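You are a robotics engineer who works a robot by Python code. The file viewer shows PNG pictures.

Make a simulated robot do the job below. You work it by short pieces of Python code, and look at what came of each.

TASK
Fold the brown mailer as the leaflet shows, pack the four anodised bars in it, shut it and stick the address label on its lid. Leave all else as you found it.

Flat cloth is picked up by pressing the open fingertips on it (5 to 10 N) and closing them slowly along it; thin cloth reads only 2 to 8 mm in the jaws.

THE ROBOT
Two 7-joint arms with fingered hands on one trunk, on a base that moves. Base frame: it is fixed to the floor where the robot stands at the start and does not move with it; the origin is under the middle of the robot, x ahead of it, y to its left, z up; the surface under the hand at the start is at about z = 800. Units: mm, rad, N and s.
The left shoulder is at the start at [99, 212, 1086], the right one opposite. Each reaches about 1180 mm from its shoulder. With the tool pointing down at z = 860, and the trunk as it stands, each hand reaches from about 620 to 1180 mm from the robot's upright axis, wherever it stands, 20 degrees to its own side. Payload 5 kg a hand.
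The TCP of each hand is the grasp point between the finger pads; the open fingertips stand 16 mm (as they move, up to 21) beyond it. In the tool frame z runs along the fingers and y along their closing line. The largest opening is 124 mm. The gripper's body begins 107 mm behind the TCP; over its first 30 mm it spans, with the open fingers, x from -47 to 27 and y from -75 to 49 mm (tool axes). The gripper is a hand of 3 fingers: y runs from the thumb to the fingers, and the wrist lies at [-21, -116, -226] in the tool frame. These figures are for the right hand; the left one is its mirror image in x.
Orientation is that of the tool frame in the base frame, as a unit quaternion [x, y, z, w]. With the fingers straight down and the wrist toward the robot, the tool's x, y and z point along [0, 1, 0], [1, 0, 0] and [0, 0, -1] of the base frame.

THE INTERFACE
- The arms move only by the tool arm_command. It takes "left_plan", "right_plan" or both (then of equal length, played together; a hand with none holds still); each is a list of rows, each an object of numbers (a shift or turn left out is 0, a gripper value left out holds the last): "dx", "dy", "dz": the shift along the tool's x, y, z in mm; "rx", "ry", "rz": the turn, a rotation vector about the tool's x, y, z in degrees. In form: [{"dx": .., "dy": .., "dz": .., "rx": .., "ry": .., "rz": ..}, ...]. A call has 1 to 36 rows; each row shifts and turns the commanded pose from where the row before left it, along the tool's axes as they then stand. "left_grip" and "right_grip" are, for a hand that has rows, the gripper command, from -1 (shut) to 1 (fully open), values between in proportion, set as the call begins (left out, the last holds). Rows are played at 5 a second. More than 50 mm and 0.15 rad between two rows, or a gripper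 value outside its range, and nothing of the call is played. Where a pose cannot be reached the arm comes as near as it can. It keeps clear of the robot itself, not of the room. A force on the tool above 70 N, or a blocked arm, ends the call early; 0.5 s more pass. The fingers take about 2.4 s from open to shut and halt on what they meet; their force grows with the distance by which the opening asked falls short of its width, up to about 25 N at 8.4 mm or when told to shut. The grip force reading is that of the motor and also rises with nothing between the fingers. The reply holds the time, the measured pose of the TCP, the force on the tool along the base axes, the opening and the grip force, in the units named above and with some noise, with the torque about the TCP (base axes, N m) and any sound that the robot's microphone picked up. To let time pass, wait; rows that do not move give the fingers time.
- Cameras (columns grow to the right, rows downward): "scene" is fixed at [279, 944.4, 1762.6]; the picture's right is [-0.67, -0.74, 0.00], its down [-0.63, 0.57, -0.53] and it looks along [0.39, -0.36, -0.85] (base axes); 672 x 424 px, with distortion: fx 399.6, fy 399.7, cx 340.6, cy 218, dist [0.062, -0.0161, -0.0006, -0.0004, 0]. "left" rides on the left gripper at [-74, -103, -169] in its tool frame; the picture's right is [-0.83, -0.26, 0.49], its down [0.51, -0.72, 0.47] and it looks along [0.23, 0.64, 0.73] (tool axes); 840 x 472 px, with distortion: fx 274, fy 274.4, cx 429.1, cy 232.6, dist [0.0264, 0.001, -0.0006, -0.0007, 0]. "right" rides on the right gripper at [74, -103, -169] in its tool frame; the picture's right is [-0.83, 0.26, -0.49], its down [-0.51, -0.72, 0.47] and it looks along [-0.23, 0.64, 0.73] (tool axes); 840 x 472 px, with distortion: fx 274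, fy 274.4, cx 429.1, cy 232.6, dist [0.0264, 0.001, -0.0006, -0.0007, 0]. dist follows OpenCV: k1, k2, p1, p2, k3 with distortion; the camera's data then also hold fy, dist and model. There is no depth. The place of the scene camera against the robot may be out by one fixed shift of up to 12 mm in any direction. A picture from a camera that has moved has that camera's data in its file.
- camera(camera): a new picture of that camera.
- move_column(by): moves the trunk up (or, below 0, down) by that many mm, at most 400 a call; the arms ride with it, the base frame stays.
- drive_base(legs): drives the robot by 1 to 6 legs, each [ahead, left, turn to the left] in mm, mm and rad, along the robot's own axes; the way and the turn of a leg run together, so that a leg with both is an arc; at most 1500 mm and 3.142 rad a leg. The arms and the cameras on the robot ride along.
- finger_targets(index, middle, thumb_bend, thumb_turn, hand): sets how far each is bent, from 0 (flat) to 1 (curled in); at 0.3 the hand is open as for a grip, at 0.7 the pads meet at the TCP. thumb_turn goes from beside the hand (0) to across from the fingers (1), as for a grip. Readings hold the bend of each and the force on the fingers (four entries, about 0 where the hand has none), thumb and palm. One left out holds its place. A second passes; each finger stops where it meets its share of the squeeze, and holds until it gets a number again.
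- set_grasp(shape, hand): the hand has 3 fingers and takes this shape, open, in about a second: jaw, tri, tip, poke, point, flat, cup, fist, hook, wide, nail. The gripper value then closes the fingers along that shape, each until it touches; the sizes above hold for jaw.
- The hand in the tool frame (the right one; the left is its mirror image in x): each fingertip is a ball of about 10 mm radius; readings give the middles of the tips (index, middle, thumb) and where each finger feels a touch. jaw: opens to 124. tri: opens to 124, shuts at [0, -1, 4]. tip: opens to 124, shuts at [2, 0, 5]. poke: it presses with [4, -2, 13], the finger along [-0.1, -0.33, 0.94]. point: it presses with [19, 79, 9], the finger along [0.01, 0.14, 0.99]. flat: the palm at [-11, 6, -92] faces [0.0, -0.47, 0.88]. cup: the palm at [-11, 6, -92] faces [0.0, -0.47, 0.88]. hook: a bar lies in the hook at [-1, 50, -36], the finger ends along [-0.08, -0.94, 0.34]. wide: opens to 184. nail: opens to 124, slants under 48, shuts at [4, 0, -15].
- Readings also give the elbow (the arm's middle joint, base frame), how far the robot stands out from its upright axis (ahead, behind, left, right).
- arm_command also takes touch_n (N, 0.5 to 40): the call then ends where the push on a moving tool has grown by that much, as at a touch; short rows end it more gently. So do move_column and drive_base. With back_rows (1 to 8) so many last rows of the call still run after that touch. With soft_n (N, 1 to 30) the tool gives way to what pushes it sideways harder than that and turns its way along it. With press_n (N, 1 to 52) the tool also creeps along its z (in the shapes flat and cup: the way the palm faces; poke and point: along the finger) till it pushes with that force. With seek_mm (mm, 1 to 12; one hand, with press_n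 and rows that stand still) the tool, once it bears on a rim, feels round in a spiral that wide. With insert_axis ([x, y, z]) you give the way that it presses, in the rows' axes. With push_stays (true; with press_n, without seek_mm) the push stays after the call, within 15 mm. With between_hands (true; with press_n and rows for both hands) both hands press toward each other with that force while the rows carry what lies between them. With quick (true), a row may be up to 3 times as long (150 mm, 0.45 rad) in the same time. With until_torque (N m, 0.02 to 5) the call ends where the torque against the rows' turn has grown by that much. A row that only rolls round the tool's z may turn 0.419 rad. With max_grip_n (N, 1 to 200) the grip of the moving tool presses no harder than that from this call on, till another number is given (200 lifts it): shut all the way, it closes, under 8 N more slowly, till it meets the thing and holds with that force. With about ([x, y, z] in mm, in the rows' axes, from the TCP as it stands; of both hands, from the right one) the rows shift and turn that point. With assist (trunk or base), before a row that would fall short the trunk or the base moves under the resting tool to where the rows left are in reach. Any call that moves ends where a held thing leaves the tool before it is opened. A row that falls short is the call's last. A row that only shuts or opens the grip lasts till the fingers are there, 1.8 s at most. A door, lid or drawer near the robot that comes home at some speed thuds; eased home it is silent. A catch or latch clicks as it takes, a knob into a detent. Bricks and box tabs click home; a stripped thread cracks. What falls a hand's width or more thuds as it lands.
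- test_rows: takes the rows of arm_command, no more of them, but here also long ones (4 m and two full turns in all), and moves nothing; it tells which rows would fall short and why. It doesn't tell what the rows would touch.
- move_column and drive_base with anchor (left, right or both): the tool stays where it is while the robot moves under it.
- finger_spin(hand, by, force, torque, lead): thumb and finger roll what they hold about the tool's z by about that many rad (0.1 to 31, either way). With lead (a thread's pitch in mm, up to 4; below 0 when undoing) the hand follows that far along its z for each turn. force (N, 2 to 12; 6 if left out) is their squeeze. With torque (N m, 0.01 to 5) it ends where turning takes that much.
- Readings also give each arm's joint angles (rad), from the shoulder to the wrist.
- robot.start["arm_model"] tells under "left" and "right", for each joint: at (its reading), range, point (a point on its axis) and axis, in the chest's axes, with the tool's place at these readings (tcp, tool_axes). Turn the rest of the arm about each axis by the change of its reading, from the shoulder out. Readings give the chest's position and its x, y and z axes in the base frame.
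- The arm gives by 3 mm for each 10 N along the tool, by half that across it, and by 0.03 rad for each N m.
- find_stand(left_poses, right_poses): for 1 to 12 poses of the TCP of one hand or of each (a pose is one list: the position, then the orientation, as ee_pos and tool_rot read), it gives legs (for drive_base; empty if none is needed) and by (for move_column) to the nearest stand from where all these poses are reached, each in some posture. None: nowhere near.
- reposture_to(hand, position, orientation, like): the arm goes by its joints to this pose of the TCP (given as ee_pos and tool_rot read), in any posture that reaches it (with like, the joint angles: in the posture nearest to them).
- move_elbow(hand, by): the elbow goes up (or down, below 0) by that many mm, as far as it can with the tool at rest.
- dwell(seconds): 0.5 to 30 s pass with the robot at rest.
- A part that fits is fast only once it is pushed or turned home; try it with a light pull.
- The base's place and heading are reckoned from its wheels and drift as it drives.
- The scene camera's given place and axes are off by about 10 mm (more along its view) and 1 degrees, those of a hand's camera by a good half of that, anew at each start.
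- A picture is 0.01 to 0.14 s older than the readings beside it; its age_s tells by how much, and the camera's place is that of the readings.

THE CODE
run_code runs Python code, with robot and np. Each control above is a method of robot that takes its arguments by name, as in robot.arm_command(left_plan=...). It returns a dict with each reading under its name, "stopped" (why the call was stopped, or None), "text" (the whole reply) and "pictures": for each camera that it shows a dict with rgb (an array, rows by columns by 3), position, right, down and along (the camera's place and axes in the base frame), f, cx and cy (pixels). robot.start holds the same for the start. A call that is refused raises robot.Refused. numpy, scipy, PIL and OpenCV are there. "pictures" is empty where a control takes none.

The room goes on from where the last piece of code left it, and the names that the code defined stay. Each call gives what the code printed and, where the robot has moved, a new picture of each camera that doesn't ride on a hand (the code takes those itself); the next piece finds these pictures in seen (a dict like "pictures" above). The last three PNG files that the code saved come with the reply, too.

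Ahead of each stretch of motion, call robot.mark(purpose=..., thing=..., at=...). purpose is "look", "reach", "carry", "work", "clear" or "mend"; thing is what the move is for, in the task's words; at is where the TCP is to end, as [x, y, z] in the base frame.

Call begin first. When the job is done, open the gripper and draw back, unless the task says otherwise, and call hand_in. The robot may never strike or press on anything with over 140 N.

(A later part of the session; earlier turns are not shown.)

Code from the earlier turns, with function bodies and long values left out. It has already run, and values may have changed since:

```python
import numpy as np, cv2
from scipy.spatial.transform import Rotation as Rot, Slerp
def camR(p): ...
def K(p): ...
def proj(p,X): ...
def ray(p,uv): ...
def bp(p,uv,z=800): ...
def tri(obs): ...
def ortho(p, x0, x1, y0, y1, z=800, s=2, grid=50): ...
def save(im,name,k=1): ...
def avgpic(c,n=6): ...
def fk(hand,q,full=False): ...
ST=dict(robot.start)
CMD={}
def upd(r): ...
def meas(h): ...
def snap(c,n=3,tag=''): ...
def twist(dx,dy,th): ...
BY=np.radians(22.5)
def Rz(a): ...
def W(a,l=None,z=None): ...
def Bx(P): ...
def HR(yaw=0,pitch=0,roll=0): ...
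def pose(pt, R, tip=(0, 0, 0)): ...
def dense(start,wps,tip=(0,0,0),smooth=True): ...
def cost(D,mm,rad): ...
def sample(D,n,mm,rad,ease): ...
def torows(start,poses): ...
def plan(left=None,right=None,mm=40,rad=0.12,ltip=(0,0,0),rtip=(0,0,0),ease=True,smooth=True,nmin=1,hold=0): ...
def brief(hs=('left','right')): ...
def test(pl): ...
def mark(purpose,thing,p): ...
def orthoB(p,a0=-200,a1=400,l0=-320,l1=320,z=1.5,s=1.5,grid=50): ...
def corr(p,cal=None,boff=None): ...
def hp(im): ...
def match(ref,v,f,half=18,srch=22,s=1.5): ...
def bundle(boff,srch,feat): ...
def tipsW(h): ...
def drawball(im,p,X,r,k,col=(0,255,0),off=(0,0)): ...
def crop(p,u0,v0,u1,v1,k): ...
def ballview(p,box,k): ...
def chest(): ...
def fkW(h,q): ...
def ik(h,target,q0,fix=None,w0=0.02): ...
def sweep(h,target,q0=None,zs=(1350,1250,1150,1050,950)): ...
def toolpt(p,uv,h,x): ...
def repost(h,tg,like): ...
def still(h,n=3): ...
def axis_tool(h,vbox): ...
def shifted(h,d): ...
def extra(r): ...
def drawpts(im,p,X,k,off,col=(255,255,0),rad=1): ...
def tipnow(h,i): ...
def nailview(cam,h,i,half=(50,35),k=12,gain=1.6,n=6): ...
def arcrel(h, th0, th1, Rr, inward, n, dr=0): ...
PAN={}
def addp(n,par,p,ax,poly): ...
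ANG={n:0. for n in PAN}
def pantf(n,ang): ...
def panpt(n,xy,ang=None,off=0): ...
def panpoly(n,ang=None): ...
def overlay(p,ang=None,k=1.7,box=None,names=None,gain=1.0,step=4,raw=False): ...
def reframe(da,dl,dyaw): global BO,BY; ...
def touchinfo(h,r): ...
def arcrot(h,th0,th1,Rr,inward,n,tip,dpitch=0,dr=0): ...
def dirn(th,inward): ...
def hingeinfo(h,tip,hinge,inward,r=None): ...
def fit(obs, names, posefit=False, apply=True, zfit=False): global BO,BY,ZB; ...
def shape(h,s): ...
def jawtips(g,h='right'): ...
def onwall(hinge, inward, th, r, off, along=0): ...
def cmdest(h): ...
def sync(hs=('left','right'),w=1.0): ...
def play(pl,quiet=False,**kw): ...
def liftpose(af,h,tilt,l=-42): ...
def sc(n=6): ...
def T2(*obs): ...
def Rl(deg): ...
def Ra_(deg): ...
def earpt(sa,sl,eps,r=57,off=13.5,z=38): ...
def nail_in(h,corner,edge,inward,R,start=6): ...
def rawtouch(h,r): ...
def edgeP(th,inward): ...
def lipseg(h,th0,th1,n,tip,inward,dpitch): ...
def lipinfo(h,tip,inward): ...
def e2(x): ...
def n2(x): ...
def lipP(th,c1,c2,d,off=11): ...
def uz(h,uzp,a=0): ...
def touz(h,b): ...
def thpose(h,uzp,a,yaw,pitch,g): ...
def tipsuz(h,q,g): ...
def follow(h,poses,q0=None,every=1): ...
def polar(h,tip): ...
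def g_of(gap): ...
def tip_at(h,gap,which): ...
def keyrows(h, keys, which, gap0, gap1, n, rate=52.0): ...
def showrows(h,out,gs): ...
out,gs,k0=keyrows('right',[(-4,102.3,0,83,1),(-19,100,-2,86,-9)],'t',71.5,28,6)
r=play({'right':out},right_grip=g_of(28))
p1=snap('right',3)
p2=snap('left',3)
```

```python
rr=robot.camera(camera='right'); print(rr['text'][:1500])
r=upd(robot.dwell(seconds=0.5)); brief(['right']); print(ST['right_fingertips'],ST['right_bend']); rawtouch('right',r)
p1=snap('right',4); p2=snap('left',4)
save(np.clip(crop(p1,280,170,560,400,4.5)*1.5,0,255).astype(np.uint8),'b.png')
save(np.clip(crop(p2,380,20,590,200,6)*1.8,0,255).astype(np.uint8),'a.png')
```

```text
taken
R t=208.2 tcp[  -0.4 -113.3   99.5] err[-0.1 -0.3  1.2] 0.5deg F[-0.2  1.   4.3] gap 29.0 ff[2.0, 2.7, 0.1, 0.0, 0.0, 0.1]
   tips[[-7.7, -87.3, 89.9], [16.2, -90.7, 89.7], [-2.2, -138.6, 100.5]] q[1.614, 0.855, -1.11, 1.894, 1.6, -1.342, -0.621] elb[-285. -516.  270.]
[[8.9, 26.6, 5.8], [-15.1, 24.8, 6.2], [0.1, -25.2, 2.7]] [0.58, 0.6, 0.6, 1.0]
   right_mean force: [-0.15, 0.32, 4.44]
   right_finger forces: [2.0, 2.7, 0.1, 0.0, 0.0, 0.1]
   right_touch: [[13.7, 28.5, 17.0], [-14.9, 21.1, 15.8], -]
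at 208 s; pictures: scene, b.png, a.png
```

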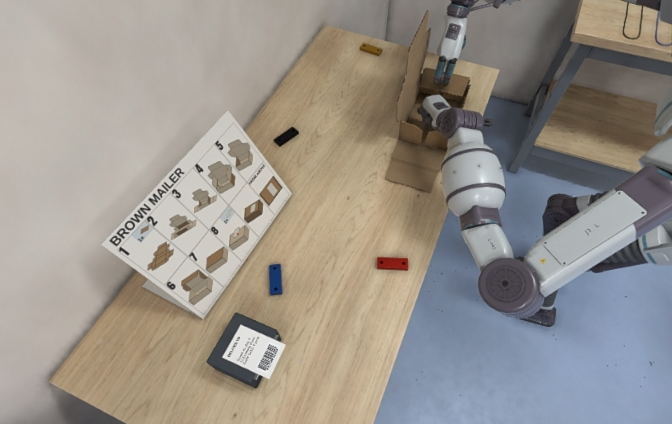

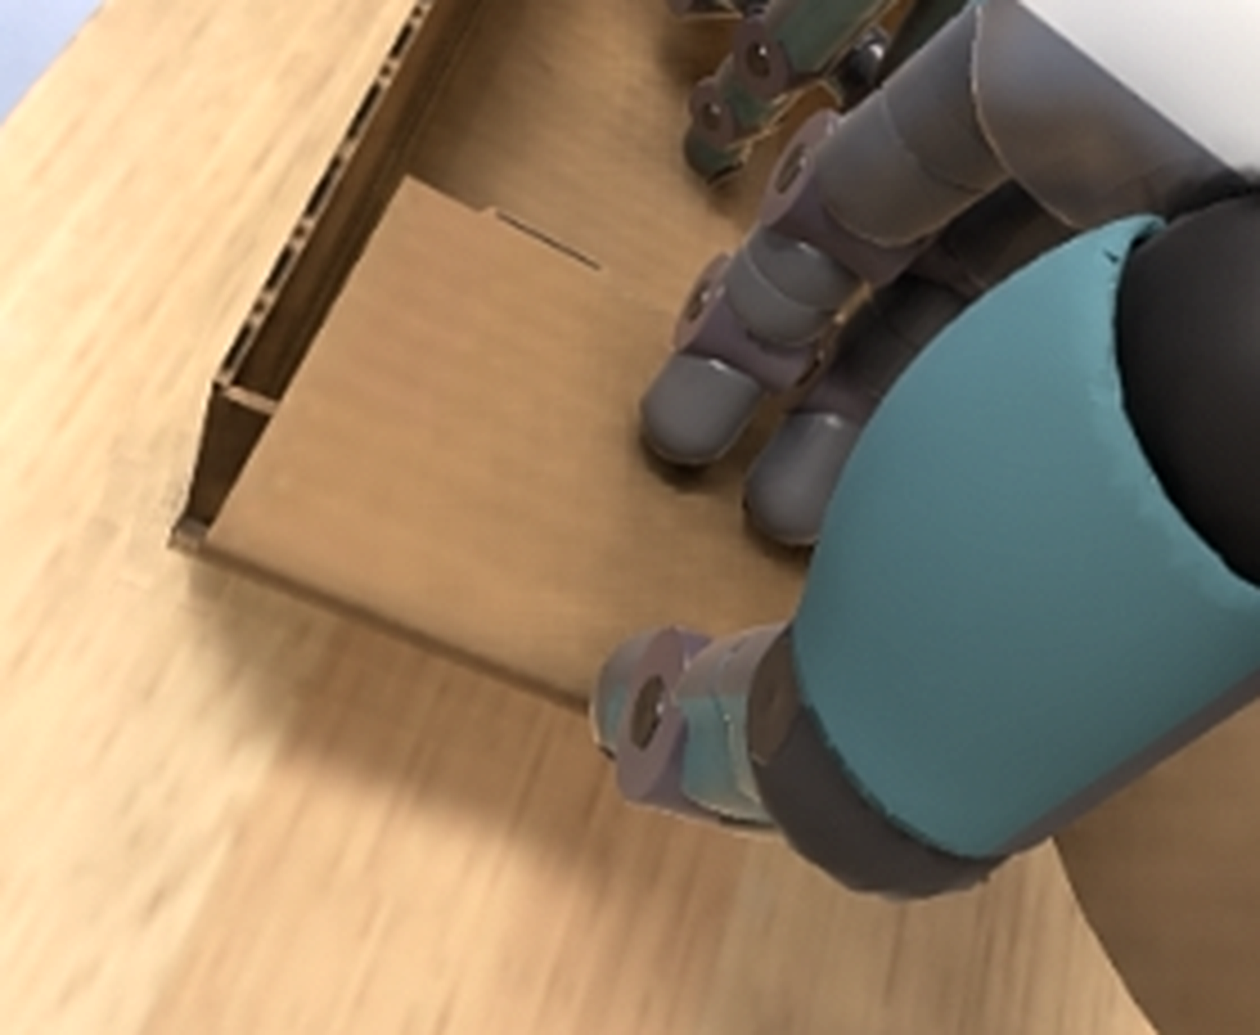

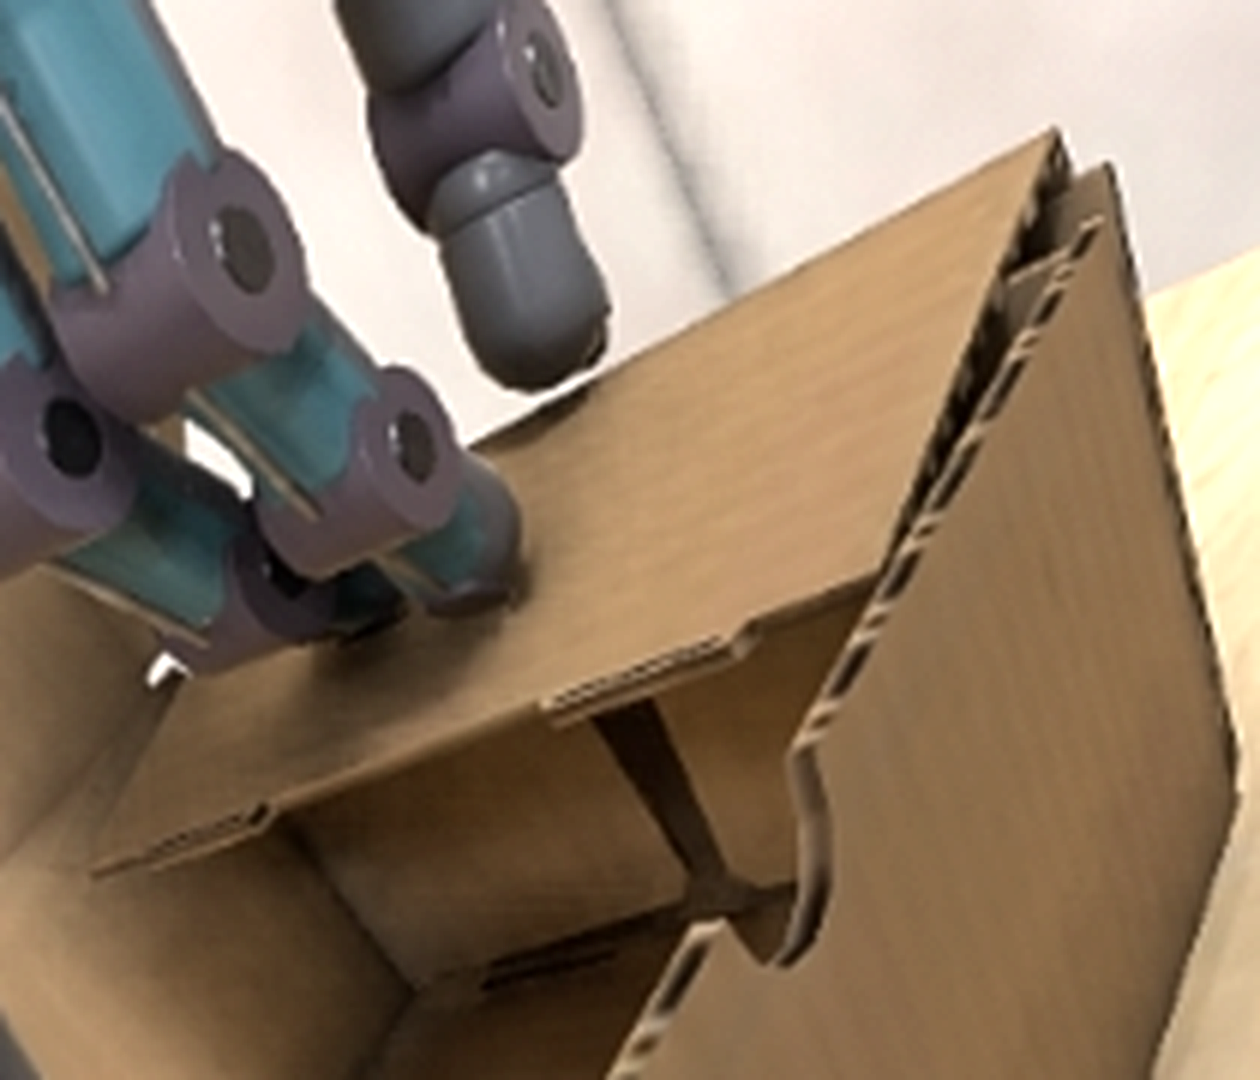

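```python
ANG.update(sideR=75,brR=15,inR=100)
obs=[(p1,'inR',(-70.5,-285),(408,178),4.5,(280,170)),(p1,'inR',(-74,-207),(208,540),4.5,(280,170)),(p1,'sideR',(-77.5,-199),(172,540),4.5,(280,170)),
     (p2,'inR',(-74,-207),(1056,130),6,(380,20)),(p2,'sideR',(-77.5,-199),(1108,165),6,(380,20)),(p2,'inR',(70.5,-285),(93,875),6,(380,20)),
     (p2,'inR',(-28,-288),(545,712),6,(380,20))]
fit(obs,['sideR','brR','inR'])
for n,xy in [('sideR',(0,-199)),('inR',(0,-207)),('inR',(0,-285))]: print(touz('right',panpt(n,xy)).round(1))
save(overlay(p2,k=6,box=(380,20,590,200),gain=1.8,step=3),'a.png')
```

```text
{'sideR': np.float64(73.9), 'brR': np.float64(33.5), 'inR': np.float64(82.0)} res [0.2, -0.4, 0.7, -3.1, 0.6, 0.4, 4.0, -0.5, 4.3, 0.3, 0.4, -1.2, 3.3, -0.1]
[-22.4  79.1]
[-20.   86.8]
[56.9 74. ]
at 208 s; pictures: a.png
```

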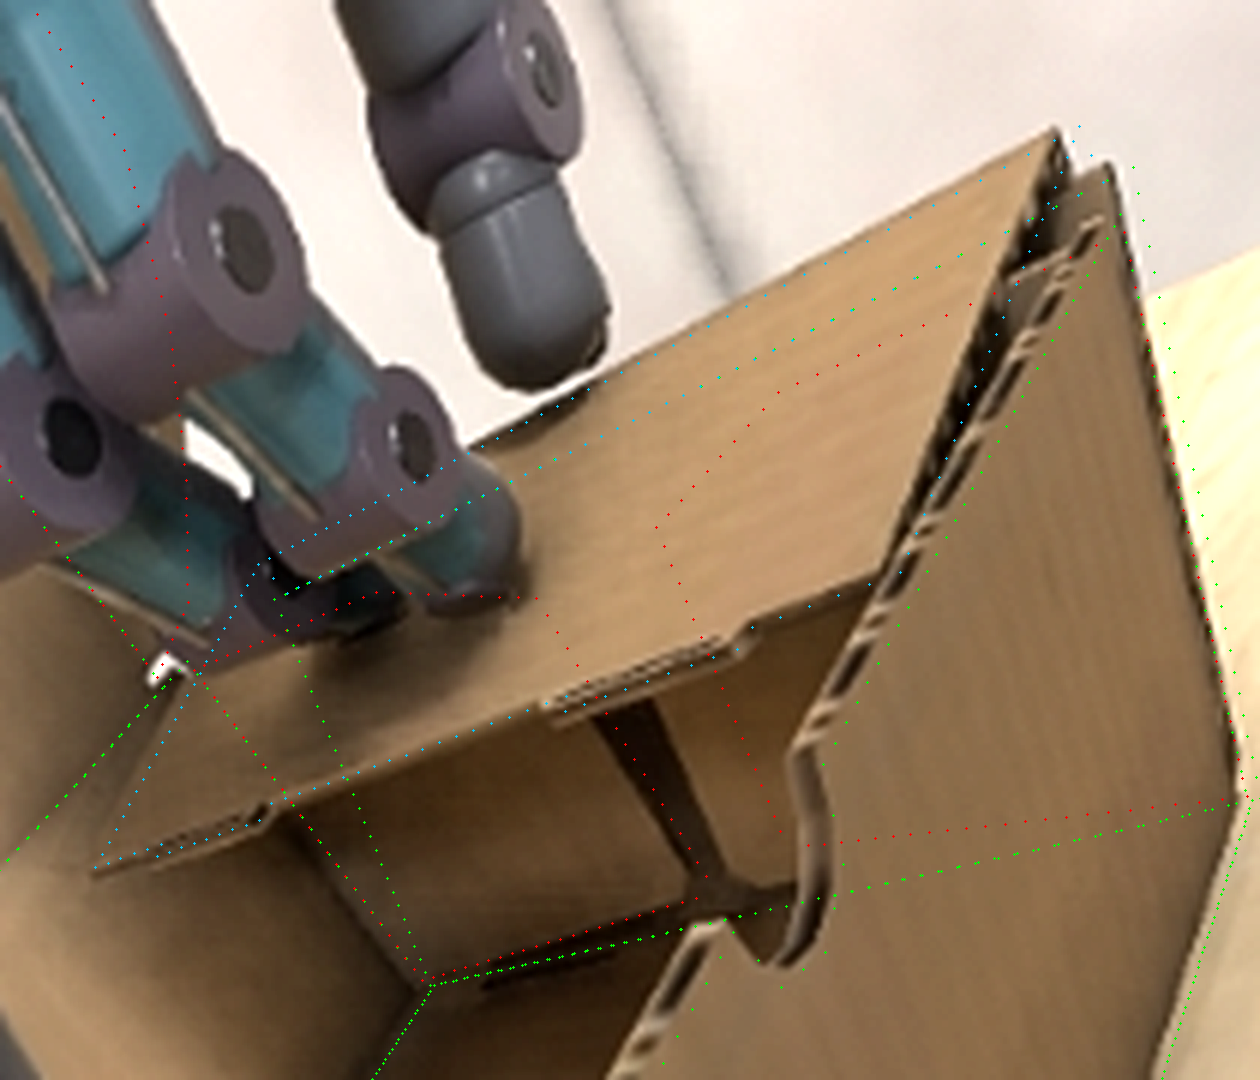

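```python
sync(['right'])
out,gs,k0=keyrows('right',[(35,88,0,87,-8),(43,82,0,88,-5),(49,73,0,88,-1)],'f',29,68,8)
print(k0.round(1)); showrows('right',out,gs)
mark('work','right side wall of the mailer',out[-1][0])
r=play({'right':out},right_grip=g_of(68))
rawtouch('right',r); touchinfo('right',r)
p1=snap('right',3); p2=snap('left',3)
save(np.clip(crop(p1,250,170,560,420,4)*1.5,0,255).astype(np.uint8),'b.png')
save(np.clip(crop(p2,380,20,590,200,6)*1.8,0,255).astype(np.uint8),'a.png')
```

```text
[28.2 89.6  1.1 86.2 -8.4]
   39 [[31.2, 89.9], [29.6, 89.4], [-28.5, 99.0]]
   50 [[33.8, 89.1], [32.3, 88.7], [-36.2, 99.6]]
   60 [[36.5, 88.1], [35.2, 87.6], [-43.8, 99.7]]
   68 [[39.5, 86.1], [38.4, 85.6], [-48.7, 97.2]]
   68 [[42.5, 83.5], [41.5, 83.0], [-45.9, 92.4]]
   68 [[45.0, 80.6], [44.1, 80.1], [-43.6, 87.5]]
   68 [[47.3, 77.3], [46.4, 76.8], [-41.4, 81.9]]
   68 [[49.3, 73.5], [48.4, 73.0], [-39.5, 75.6]]
  >> left_still pressing with: 22 | left_touch: [[-7.0, 8.6, 15.0], -, -] | right_touch: [[13.0, 40.6, 16.2], [-12.6, 38.6, 15.3], -]
R t=210.5 tcp[  -2.  -111.9   90.9] err[-0.4  1.3 12.1] 1.4deg F[ 0.4 -1.9 23.1] gap 64.5 ff[15.9, 6.4, 0.0, 0.1, 0.1, 0.1]
   tips[[-8.8, -72.4, 86.7], [15.6, -72.2, 87.5], [-3.6, -157.3, 86.9]] q[1.55, 0.897, -1.07, 1.878, 1.712, -1.23, -0.759] elb[-307. -526.  256.]
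   right_finger forces: [15.9, 6.4, 0.0, 0.1, 0.1, 0.1]
   right_touch: [[13.0, 40.6, 16.2], [-12.6, 38.6, 15.3], -]
  touch right 0 rel ball (box axes) [ -4.6   1.7 -11.8] at [-13.3 -70.7  74.9]
  touch right 1 rel ball (box axes) [ -3.4  -1.5 -11.5] at [ 12.2 -73.7  75.9]
at 211 s; pictures: scene, b.png, a.png
```

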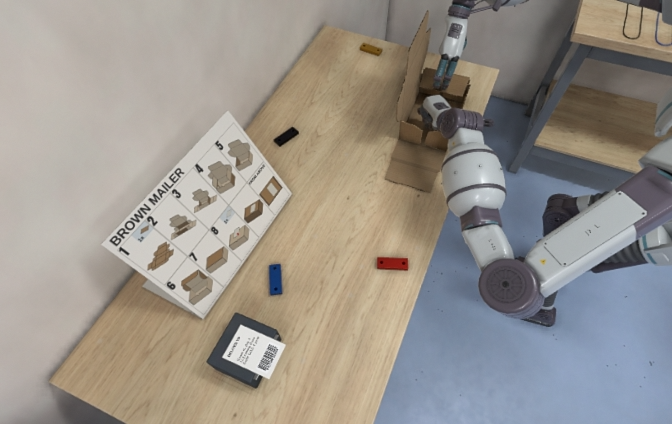

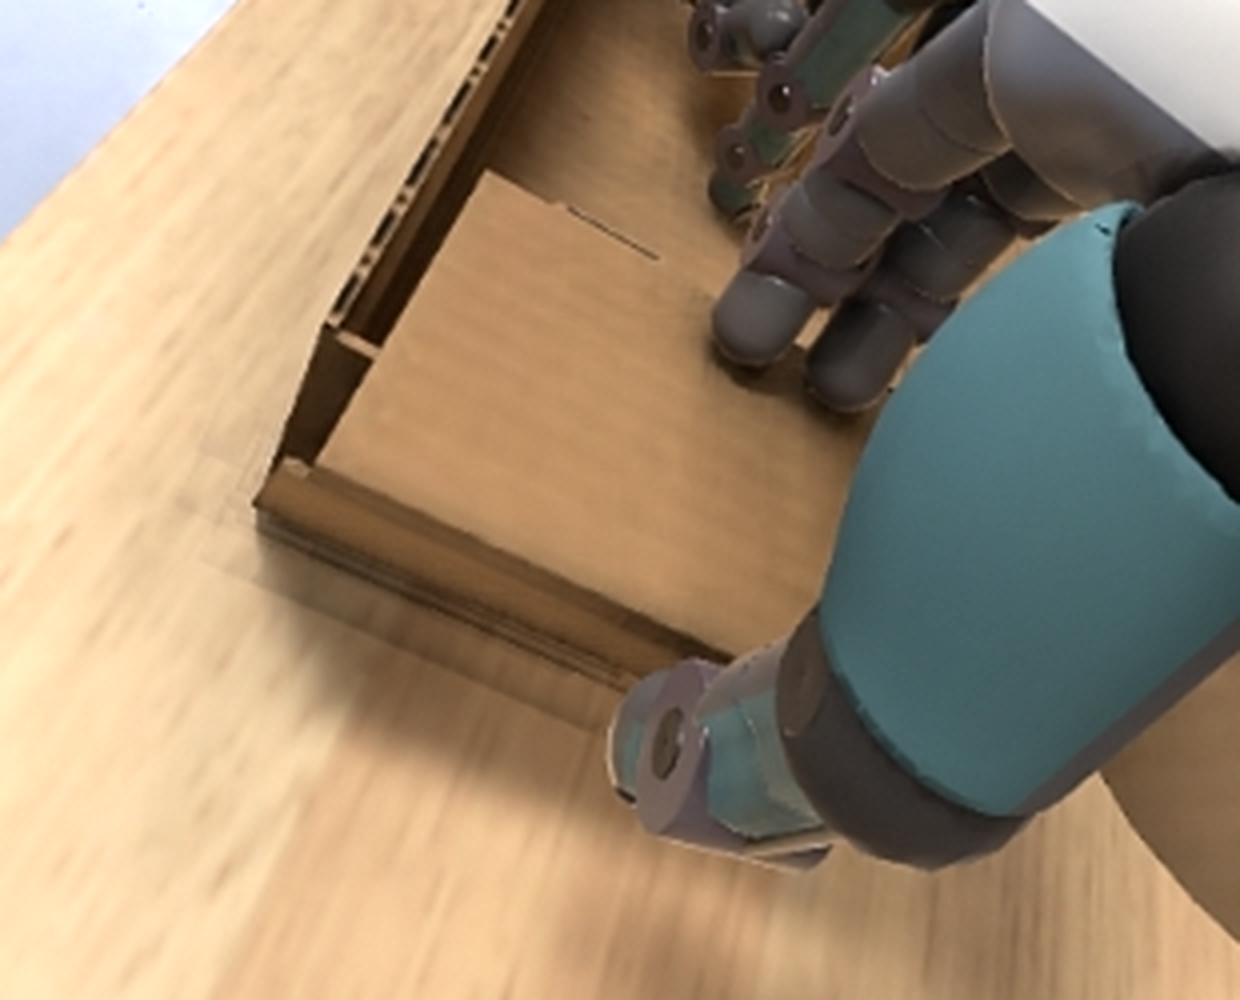

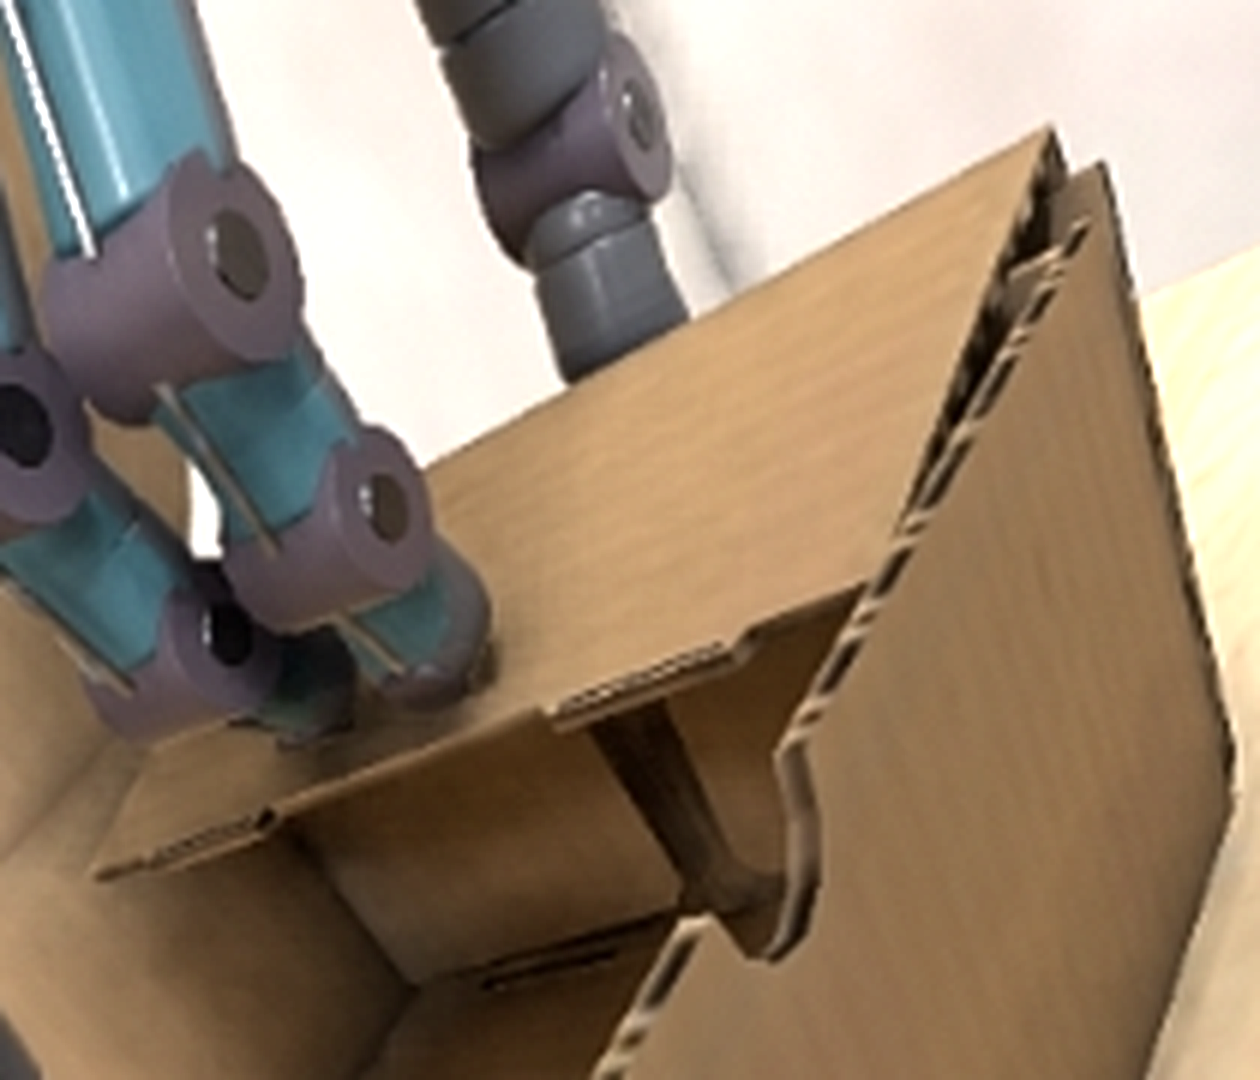

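```python
print(Bx(CMD['right'][0]).round(1),Bx(cmdest('right')[0]).round(1))
out,gs,k0=keyrows('right',[(-39,79,-2,88,8),(-27,75,-2,88,13),(-12,72,-2,88,11)],'t',68,50,8)
print(k0.round(1)); showrows('right',out,gs)
```

```text
[  -1.8 -112.4   81.4] [  -2.  -111.6   84. ]
[-38.7  78.6  -3.4  87.9  -0.6]
   58 [[39.5, 81.8], [38.6, 81.3], [-38.9, 78.1]]
   50 [[31.6, 85.4], [30.8, 84.9], [-38.9, 78.2]]
   50 [[31.6, 88.4], [30.8, 87.9], [-38.5, 78.1]]
   50 [[35.1, 90.0], [34.3, 89.5], [-34.5, 76.6]]
   50 [[40.6, 90.0], [39.8, 89.5], [-28.6, 74.7]]
   50 [[45.8, 88.7], [45.1, 88.2], [-23.4, 73.4]]
   50 [[51.5, 87.0], [50.7, 86.5], [-17.8, 72.2]]
   50 [[57.8, 84.2], [57.0, 83.7], [-11.8, 71.2]]
at 211 s; pictures: none, as the robot has not moved
```

```python
out,gs,k0=keyrows('right',[(46,91,0,88,7),(47,92,0,88,12),(52,89,0,88,13),(57,84,0,88,11)],'f',68,50,8)
showrows('right',out,gs)
mark('work','right side wall of the mailer',out[-1][0])
r=play({'right':out},right_grip=g_of(50))
rawtouch('right',r); touchinfo('right',r)
p1=snap('right',3); p2=snap('left',3)
save(np.clip(crop(p1,250,170,560,420,4)*1.5,0,255).astype(np.uint8),'b.png')
save(np.clip(crop(p2,380,20,590,200,6)*1.8,0,255).astype(np.uint8),'a.png')
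```

```text
58 [[47.4, 86.5], [46.6, 86.0], [-30.9, 82.2]]
   50 [[46.2, 91.5], [45.4, 91.0], [-24.2, 83.4]]
   50 [[46.5, 92.3], [45.7, 91.8], [-23.4, 80.5]]
   50 [[47.2, 92.5], [46.4, 92.0], [-22.2, 78.3]]
   50 [[49.3, 91.5], [48.5, 91.0], [-20.0, 76.5]]
   50 [[52.2, 89.5], [51.4, 89.0], [-17.0, 74.1]]
   50 [[54.7, 87.3], [53.9, 86.8], [-14.6, 72.6]]
   50 [[57.2, 84.5], [56.4, 84.0], [-12.5, 71.6]]
  >> left_still pressing with: 22 | left_touch: [[-6.8, 8.6, 14.3], -, -] | right_touch: [-, [-20.7, 25.5, 15.2], [-0.5, -23.8, 5.3]]
R t=212.7 tcp[ -0.9 -98.1  80.2] err[ 0.4 -1.5 -2. ] 0.7deg F[ 0.2 -1.7  1.1] gap 39.4 ff[0.1, 1.0, 0.0, 0.1, 2.1, 0.0]
   tips[[-7.9, -72.1, 80.0], [14.2, -68.2, 79.8], [-1.5, -129.4, 71.3]] q[1.45, 0.908, -1.004, 1.852, 1.827, -1.133, -0.878] elb[-326. -530.  229.]
   right_finger forces: [0.1, 1.0, 0.0, 0.1, 2.1, 0.0]
   right_touch: [-, [-20.7, 25.5, 15.2], [-0.5, -23.8, 5.3]]
  touch right 1 rel ball (box axes) [ 6.6 -2.9 -9.9] at [ 20.8 -71.1  69.8]
  touch right 2 rel ball (box axes) [ 0.3  8.8 -0.5] at [  -1.2 -120.6   70.7]
at 213 s; pictures: scene, b.png, a.png
```

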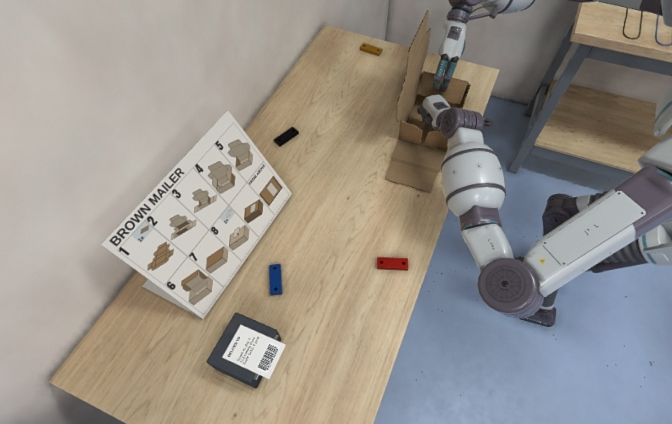

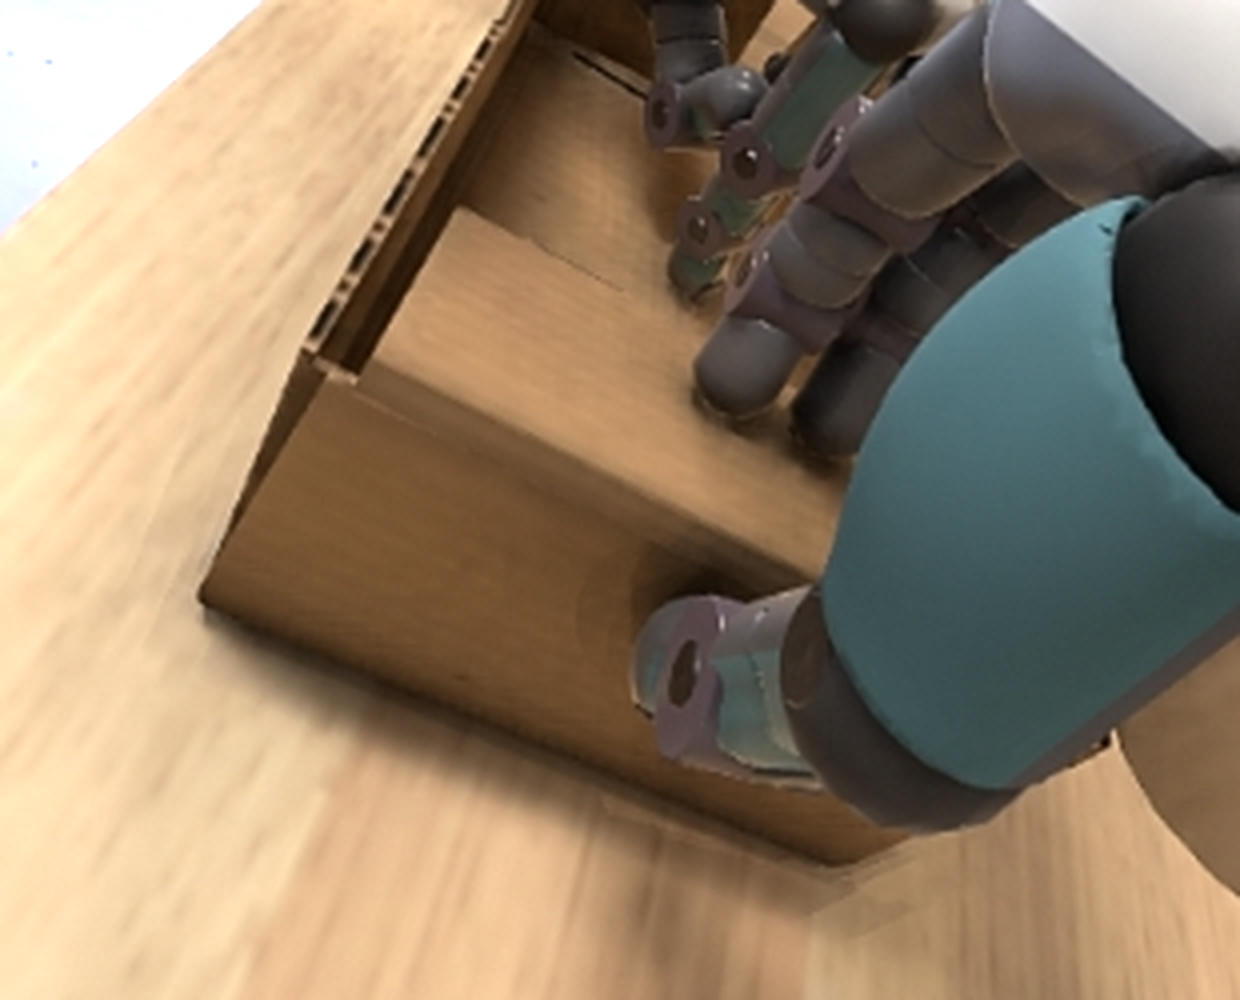

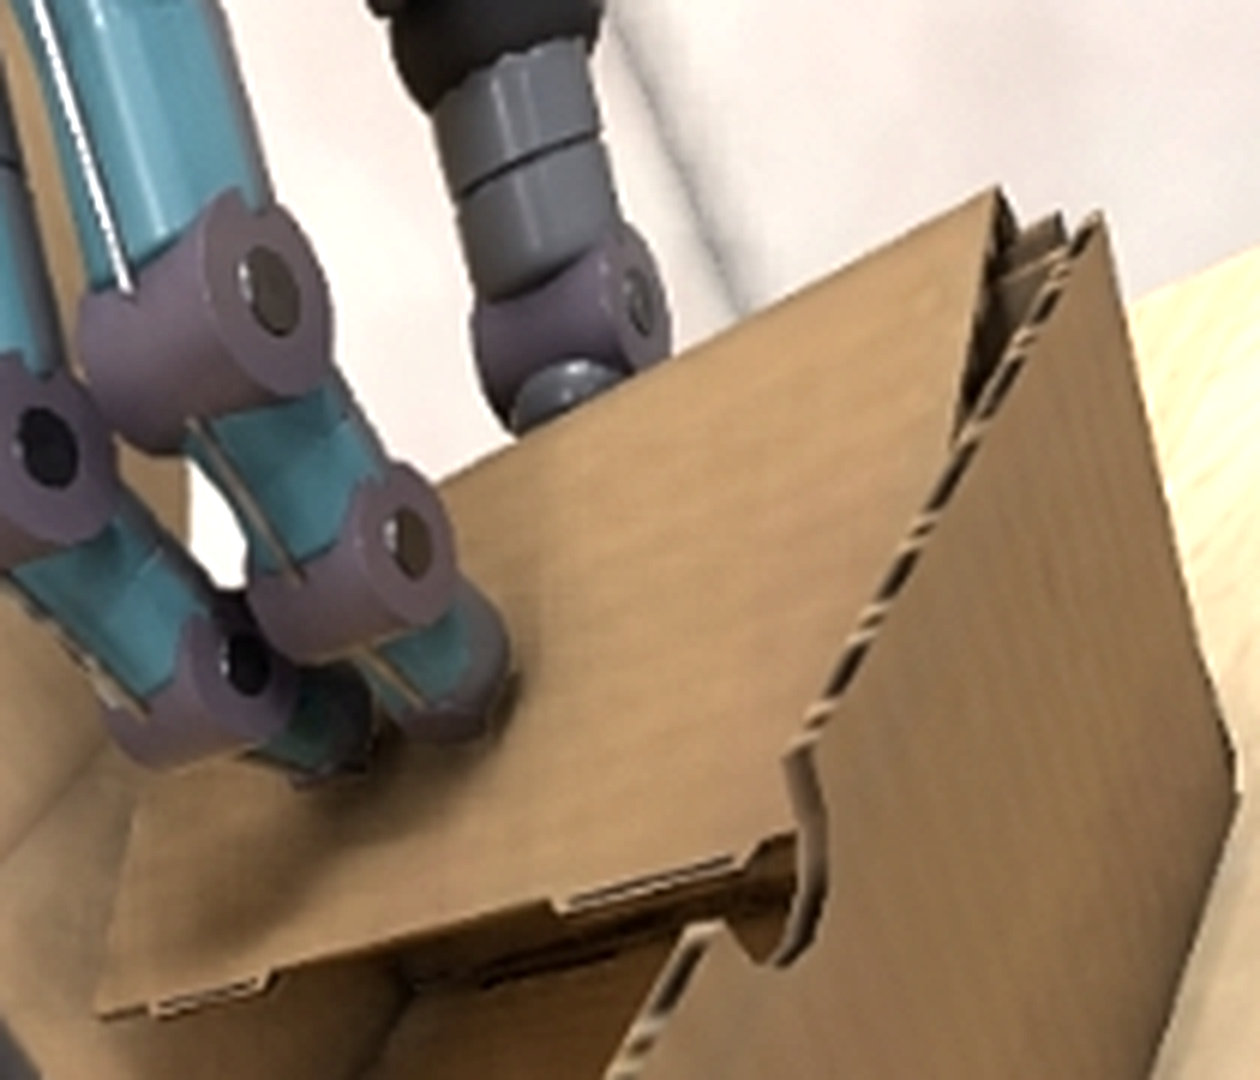

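```python
out,gs,k0=keyrows('right',[(-11,61,-3,89,6),(-11,49,-3,90,1)],'t',50,50,5)
print(k0.round(1)); showrows('right',out,gs)
mark('work','right side wall of the mailer',out[-1][0])
r=play({'right':out},touch_n=14)
rawtouch('right',r); touchinfo('right',r)
p1=snap('right',3); p2=snap('left',3)
save(np.clip(crop(p1,250,170,560,420,4)*1.5,0,255).astype(np.uint8),'b.png')
save(np.clip(crop(p2,380,20,590,200,6)*1.8,0,255).astype(np.uint8),'a.png')
```

```text
[-13.3  71.3  -2.3  88.   10.8]
   50 [[58.2, 77.0], [57.6, 76.5], [-11.9, 66.6]]
   50 [[59.3, 70.5], [58.8, 70.0], [-11.0, 62.4]]
   50 [[59.6, 63.6], [59.3, 63.1], [-10.9, 57.9]]
   50 [[59.6, 56.4], [59.5, 55.9], [-11.0, 53.2]]
   50 [[59.6, 48.9], [59.6, 48.4], [-11.0, 48.2]]
  >> left_still pressing with: 22 | left_touch: [[-7.1, 9.0, 15.4], -, -] | right_touch: [[7.2, 19.1, 9.3], -, [-0.4, -25.6, 4.8]]
R t=214.4 tcp[ -2.1 -93.8  52.7] err[ 0.9 -0.  -0.1] 0.4deg F[-0.3 -2.9  3.6] gap 41.0 ff[1.5, 0.0, 0.0, 0.0, 4.0, 0.0]
   tips[[-9.9, -67.2, 48.9], [12.9, -65.7, 48.4], [-2.0, -128.4, 48.1]] q[1.511, 0.86, -1.098, 1.854, 1.684, -1.206, -0.805] elb[-301. -513.  238.]
   right_finger forces: [1.5, 0.0, 0.0, 0.0, 4.0, 0.0]
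   right_touch: [[7.2, 19.1, 9.3], -, [-0.4, -25.6, 4.8]]
  touch right 0 rel ball (box axes) [ 0.5 -7.4 -5.3] at [ -9.3 -74.6  43.6]
  touch right 2 rel ball (box axes) [ 0.4  9.1 -0.5] at [  -1.6 -119.3   47.6]
at 214 s; pictures: scene, b.png, a.png
```

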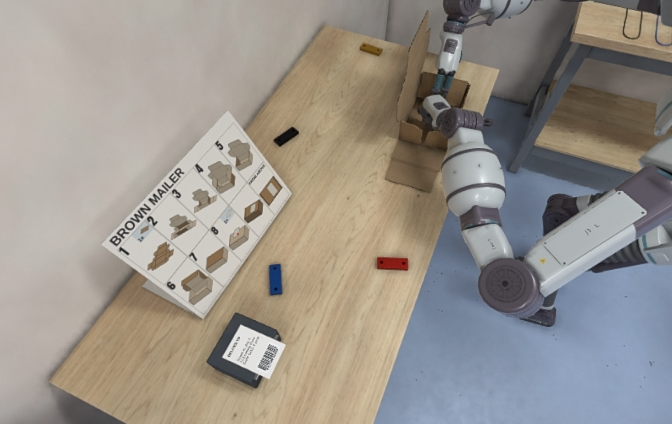

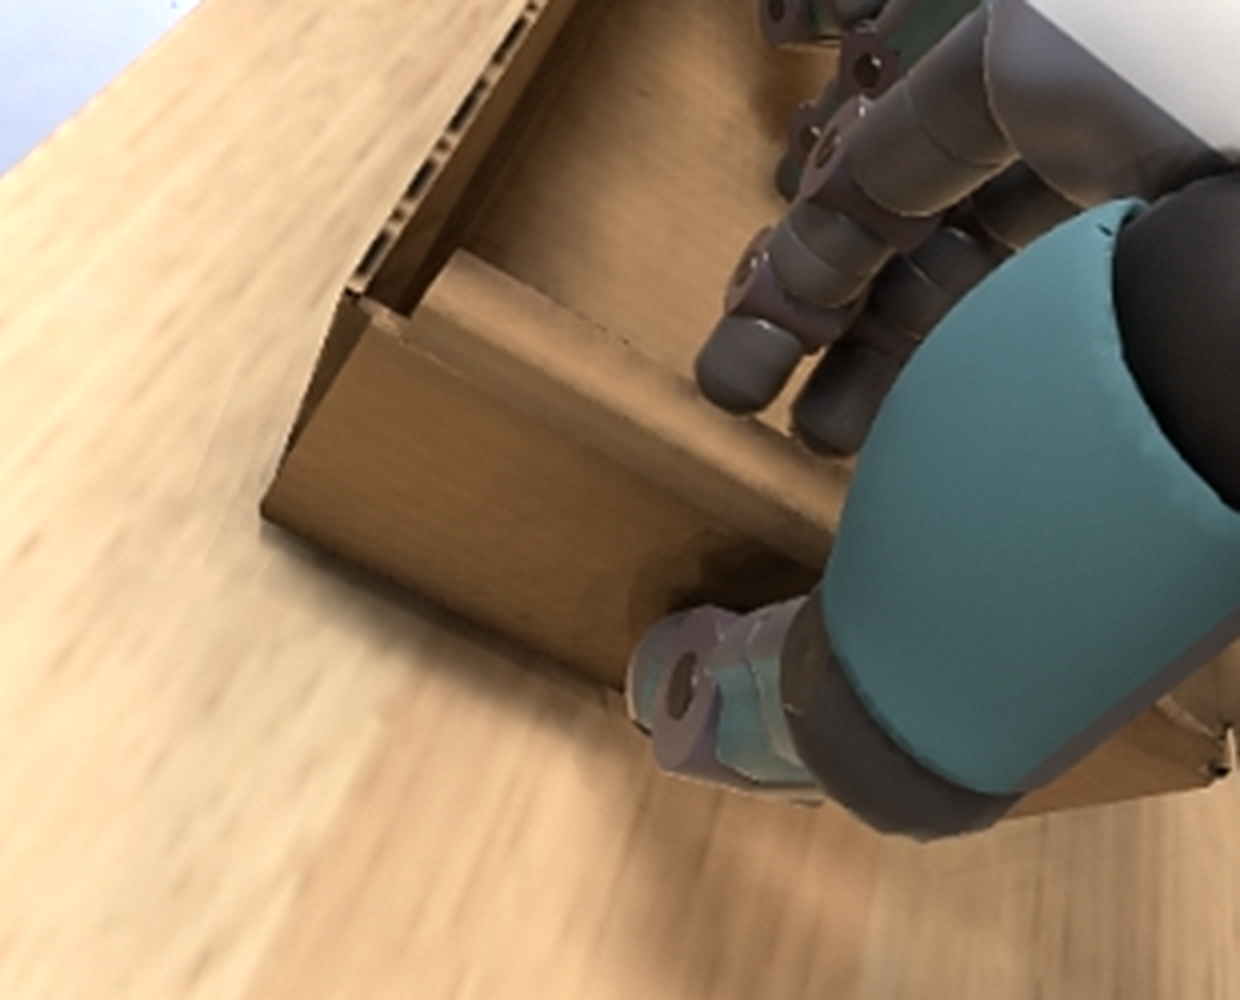

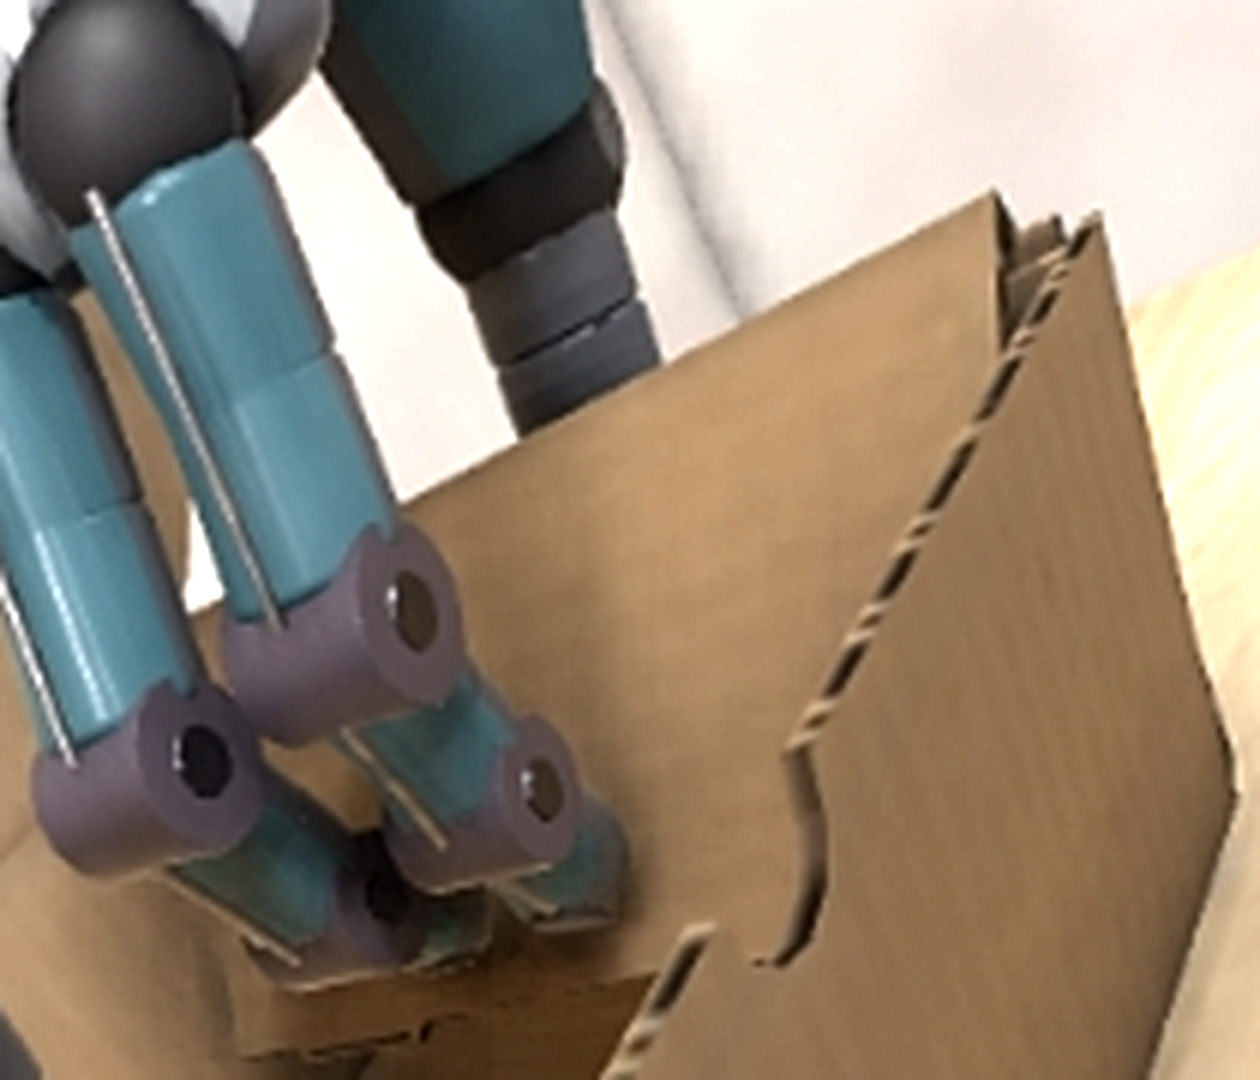

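```python
tg=pose(uz('right',(4.5,36),-3),HR(90,0),(0,0,4))
p0=CMD['right']
def lerp(A,B,t): return (A[0]+(B[0]-A[0])*t,Rot.from_rotvec(t*Rot.from_matrix(B[1]@A[1].T).as_rotvec()).as_matrix()@A[1])
rows=[lerp(p0,tg,t) for t in (0.25,0.55,0.82,1,1,1,1)]
mark('work','right side wall of the mailer',tg[0])
r=play({'right':rows},right_grip=-1,max_grip_n=16)
print([l for l in r['text'].split('\n') if 'sound' in l or 'click' in l or 'heard' in l])
rawtouch('right',r); touchinfo('right',r); print(ST['right_fingertips'])
p1=snap('right',3); p2=snap('left',3)
save(np.clip(crop(p1,250,170,560,420,4)*1.5,0,255).astype(np.uint8),'b.png')
save(np.clip(crop(p2,380,20,590,220,6)*1.8,0,255).astype(np.uint8),'a.png')
```

```text
>> left_mean force: [-4.86, 2.53, 20.99] | left_still pressing with: 22 | left_touch: [[-7.2, 8.2, 14.8], -, -] | right_mean force: [1.38, 1.23, 7.29] | right_touch: [[8.2, 8.3, 5.2], [-16.8, 8.3, 4.4], [0.3, -6.6, 2.0]]
R t=216.3 tcp[  -3.4 -112.4   42. ] err[-0.4  1.1  2. ] 0.1deg F[0.9 1.1 8.5] gap 19.7 ff[9.2, 2.2, 0.0, 0.0, 10.8, 0.0]
   tips[[-11.8, -97.0, 38.0], [11.9, -96.2, 39.2], [-3.0, -128.8, 40.6]] q[1.494, 0.883, -1.094, 1.843, 1.688, -1.21, -0.838] elb[-312. -523.  236.]
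[]
   right_mean force: [1.38, 1.23, 7.29]
   right_finger forces: [9.2, 2.2, 0.0, 0.0, 10.8, 0.0]
   right_touch: [[8.2, 8.3, 5.2], [-16.8, 8.3, 4.4], [0.3, -6.6, 2.0]]
  touch right 0 rel ball (box axes) [ 0.1 -7.1 -1.2] at [ -11.7 -104.1   36.8]
  touch right 1 rel ball (box axes) [ 1.4 -7.9 -1.6] at [  13.3 -104.1   37.6]
  touch right 2 rel ball (box axes) [-0.7  9.8 -0.6] at [  -3.7 -119.    40. ]
[[8.3, 15.4, 4.0], [-15.4, 16.2, 2.8], [-0.4, -16.4, 1.4]]
at 216 s; pictures: scene, b.png, a.png
```

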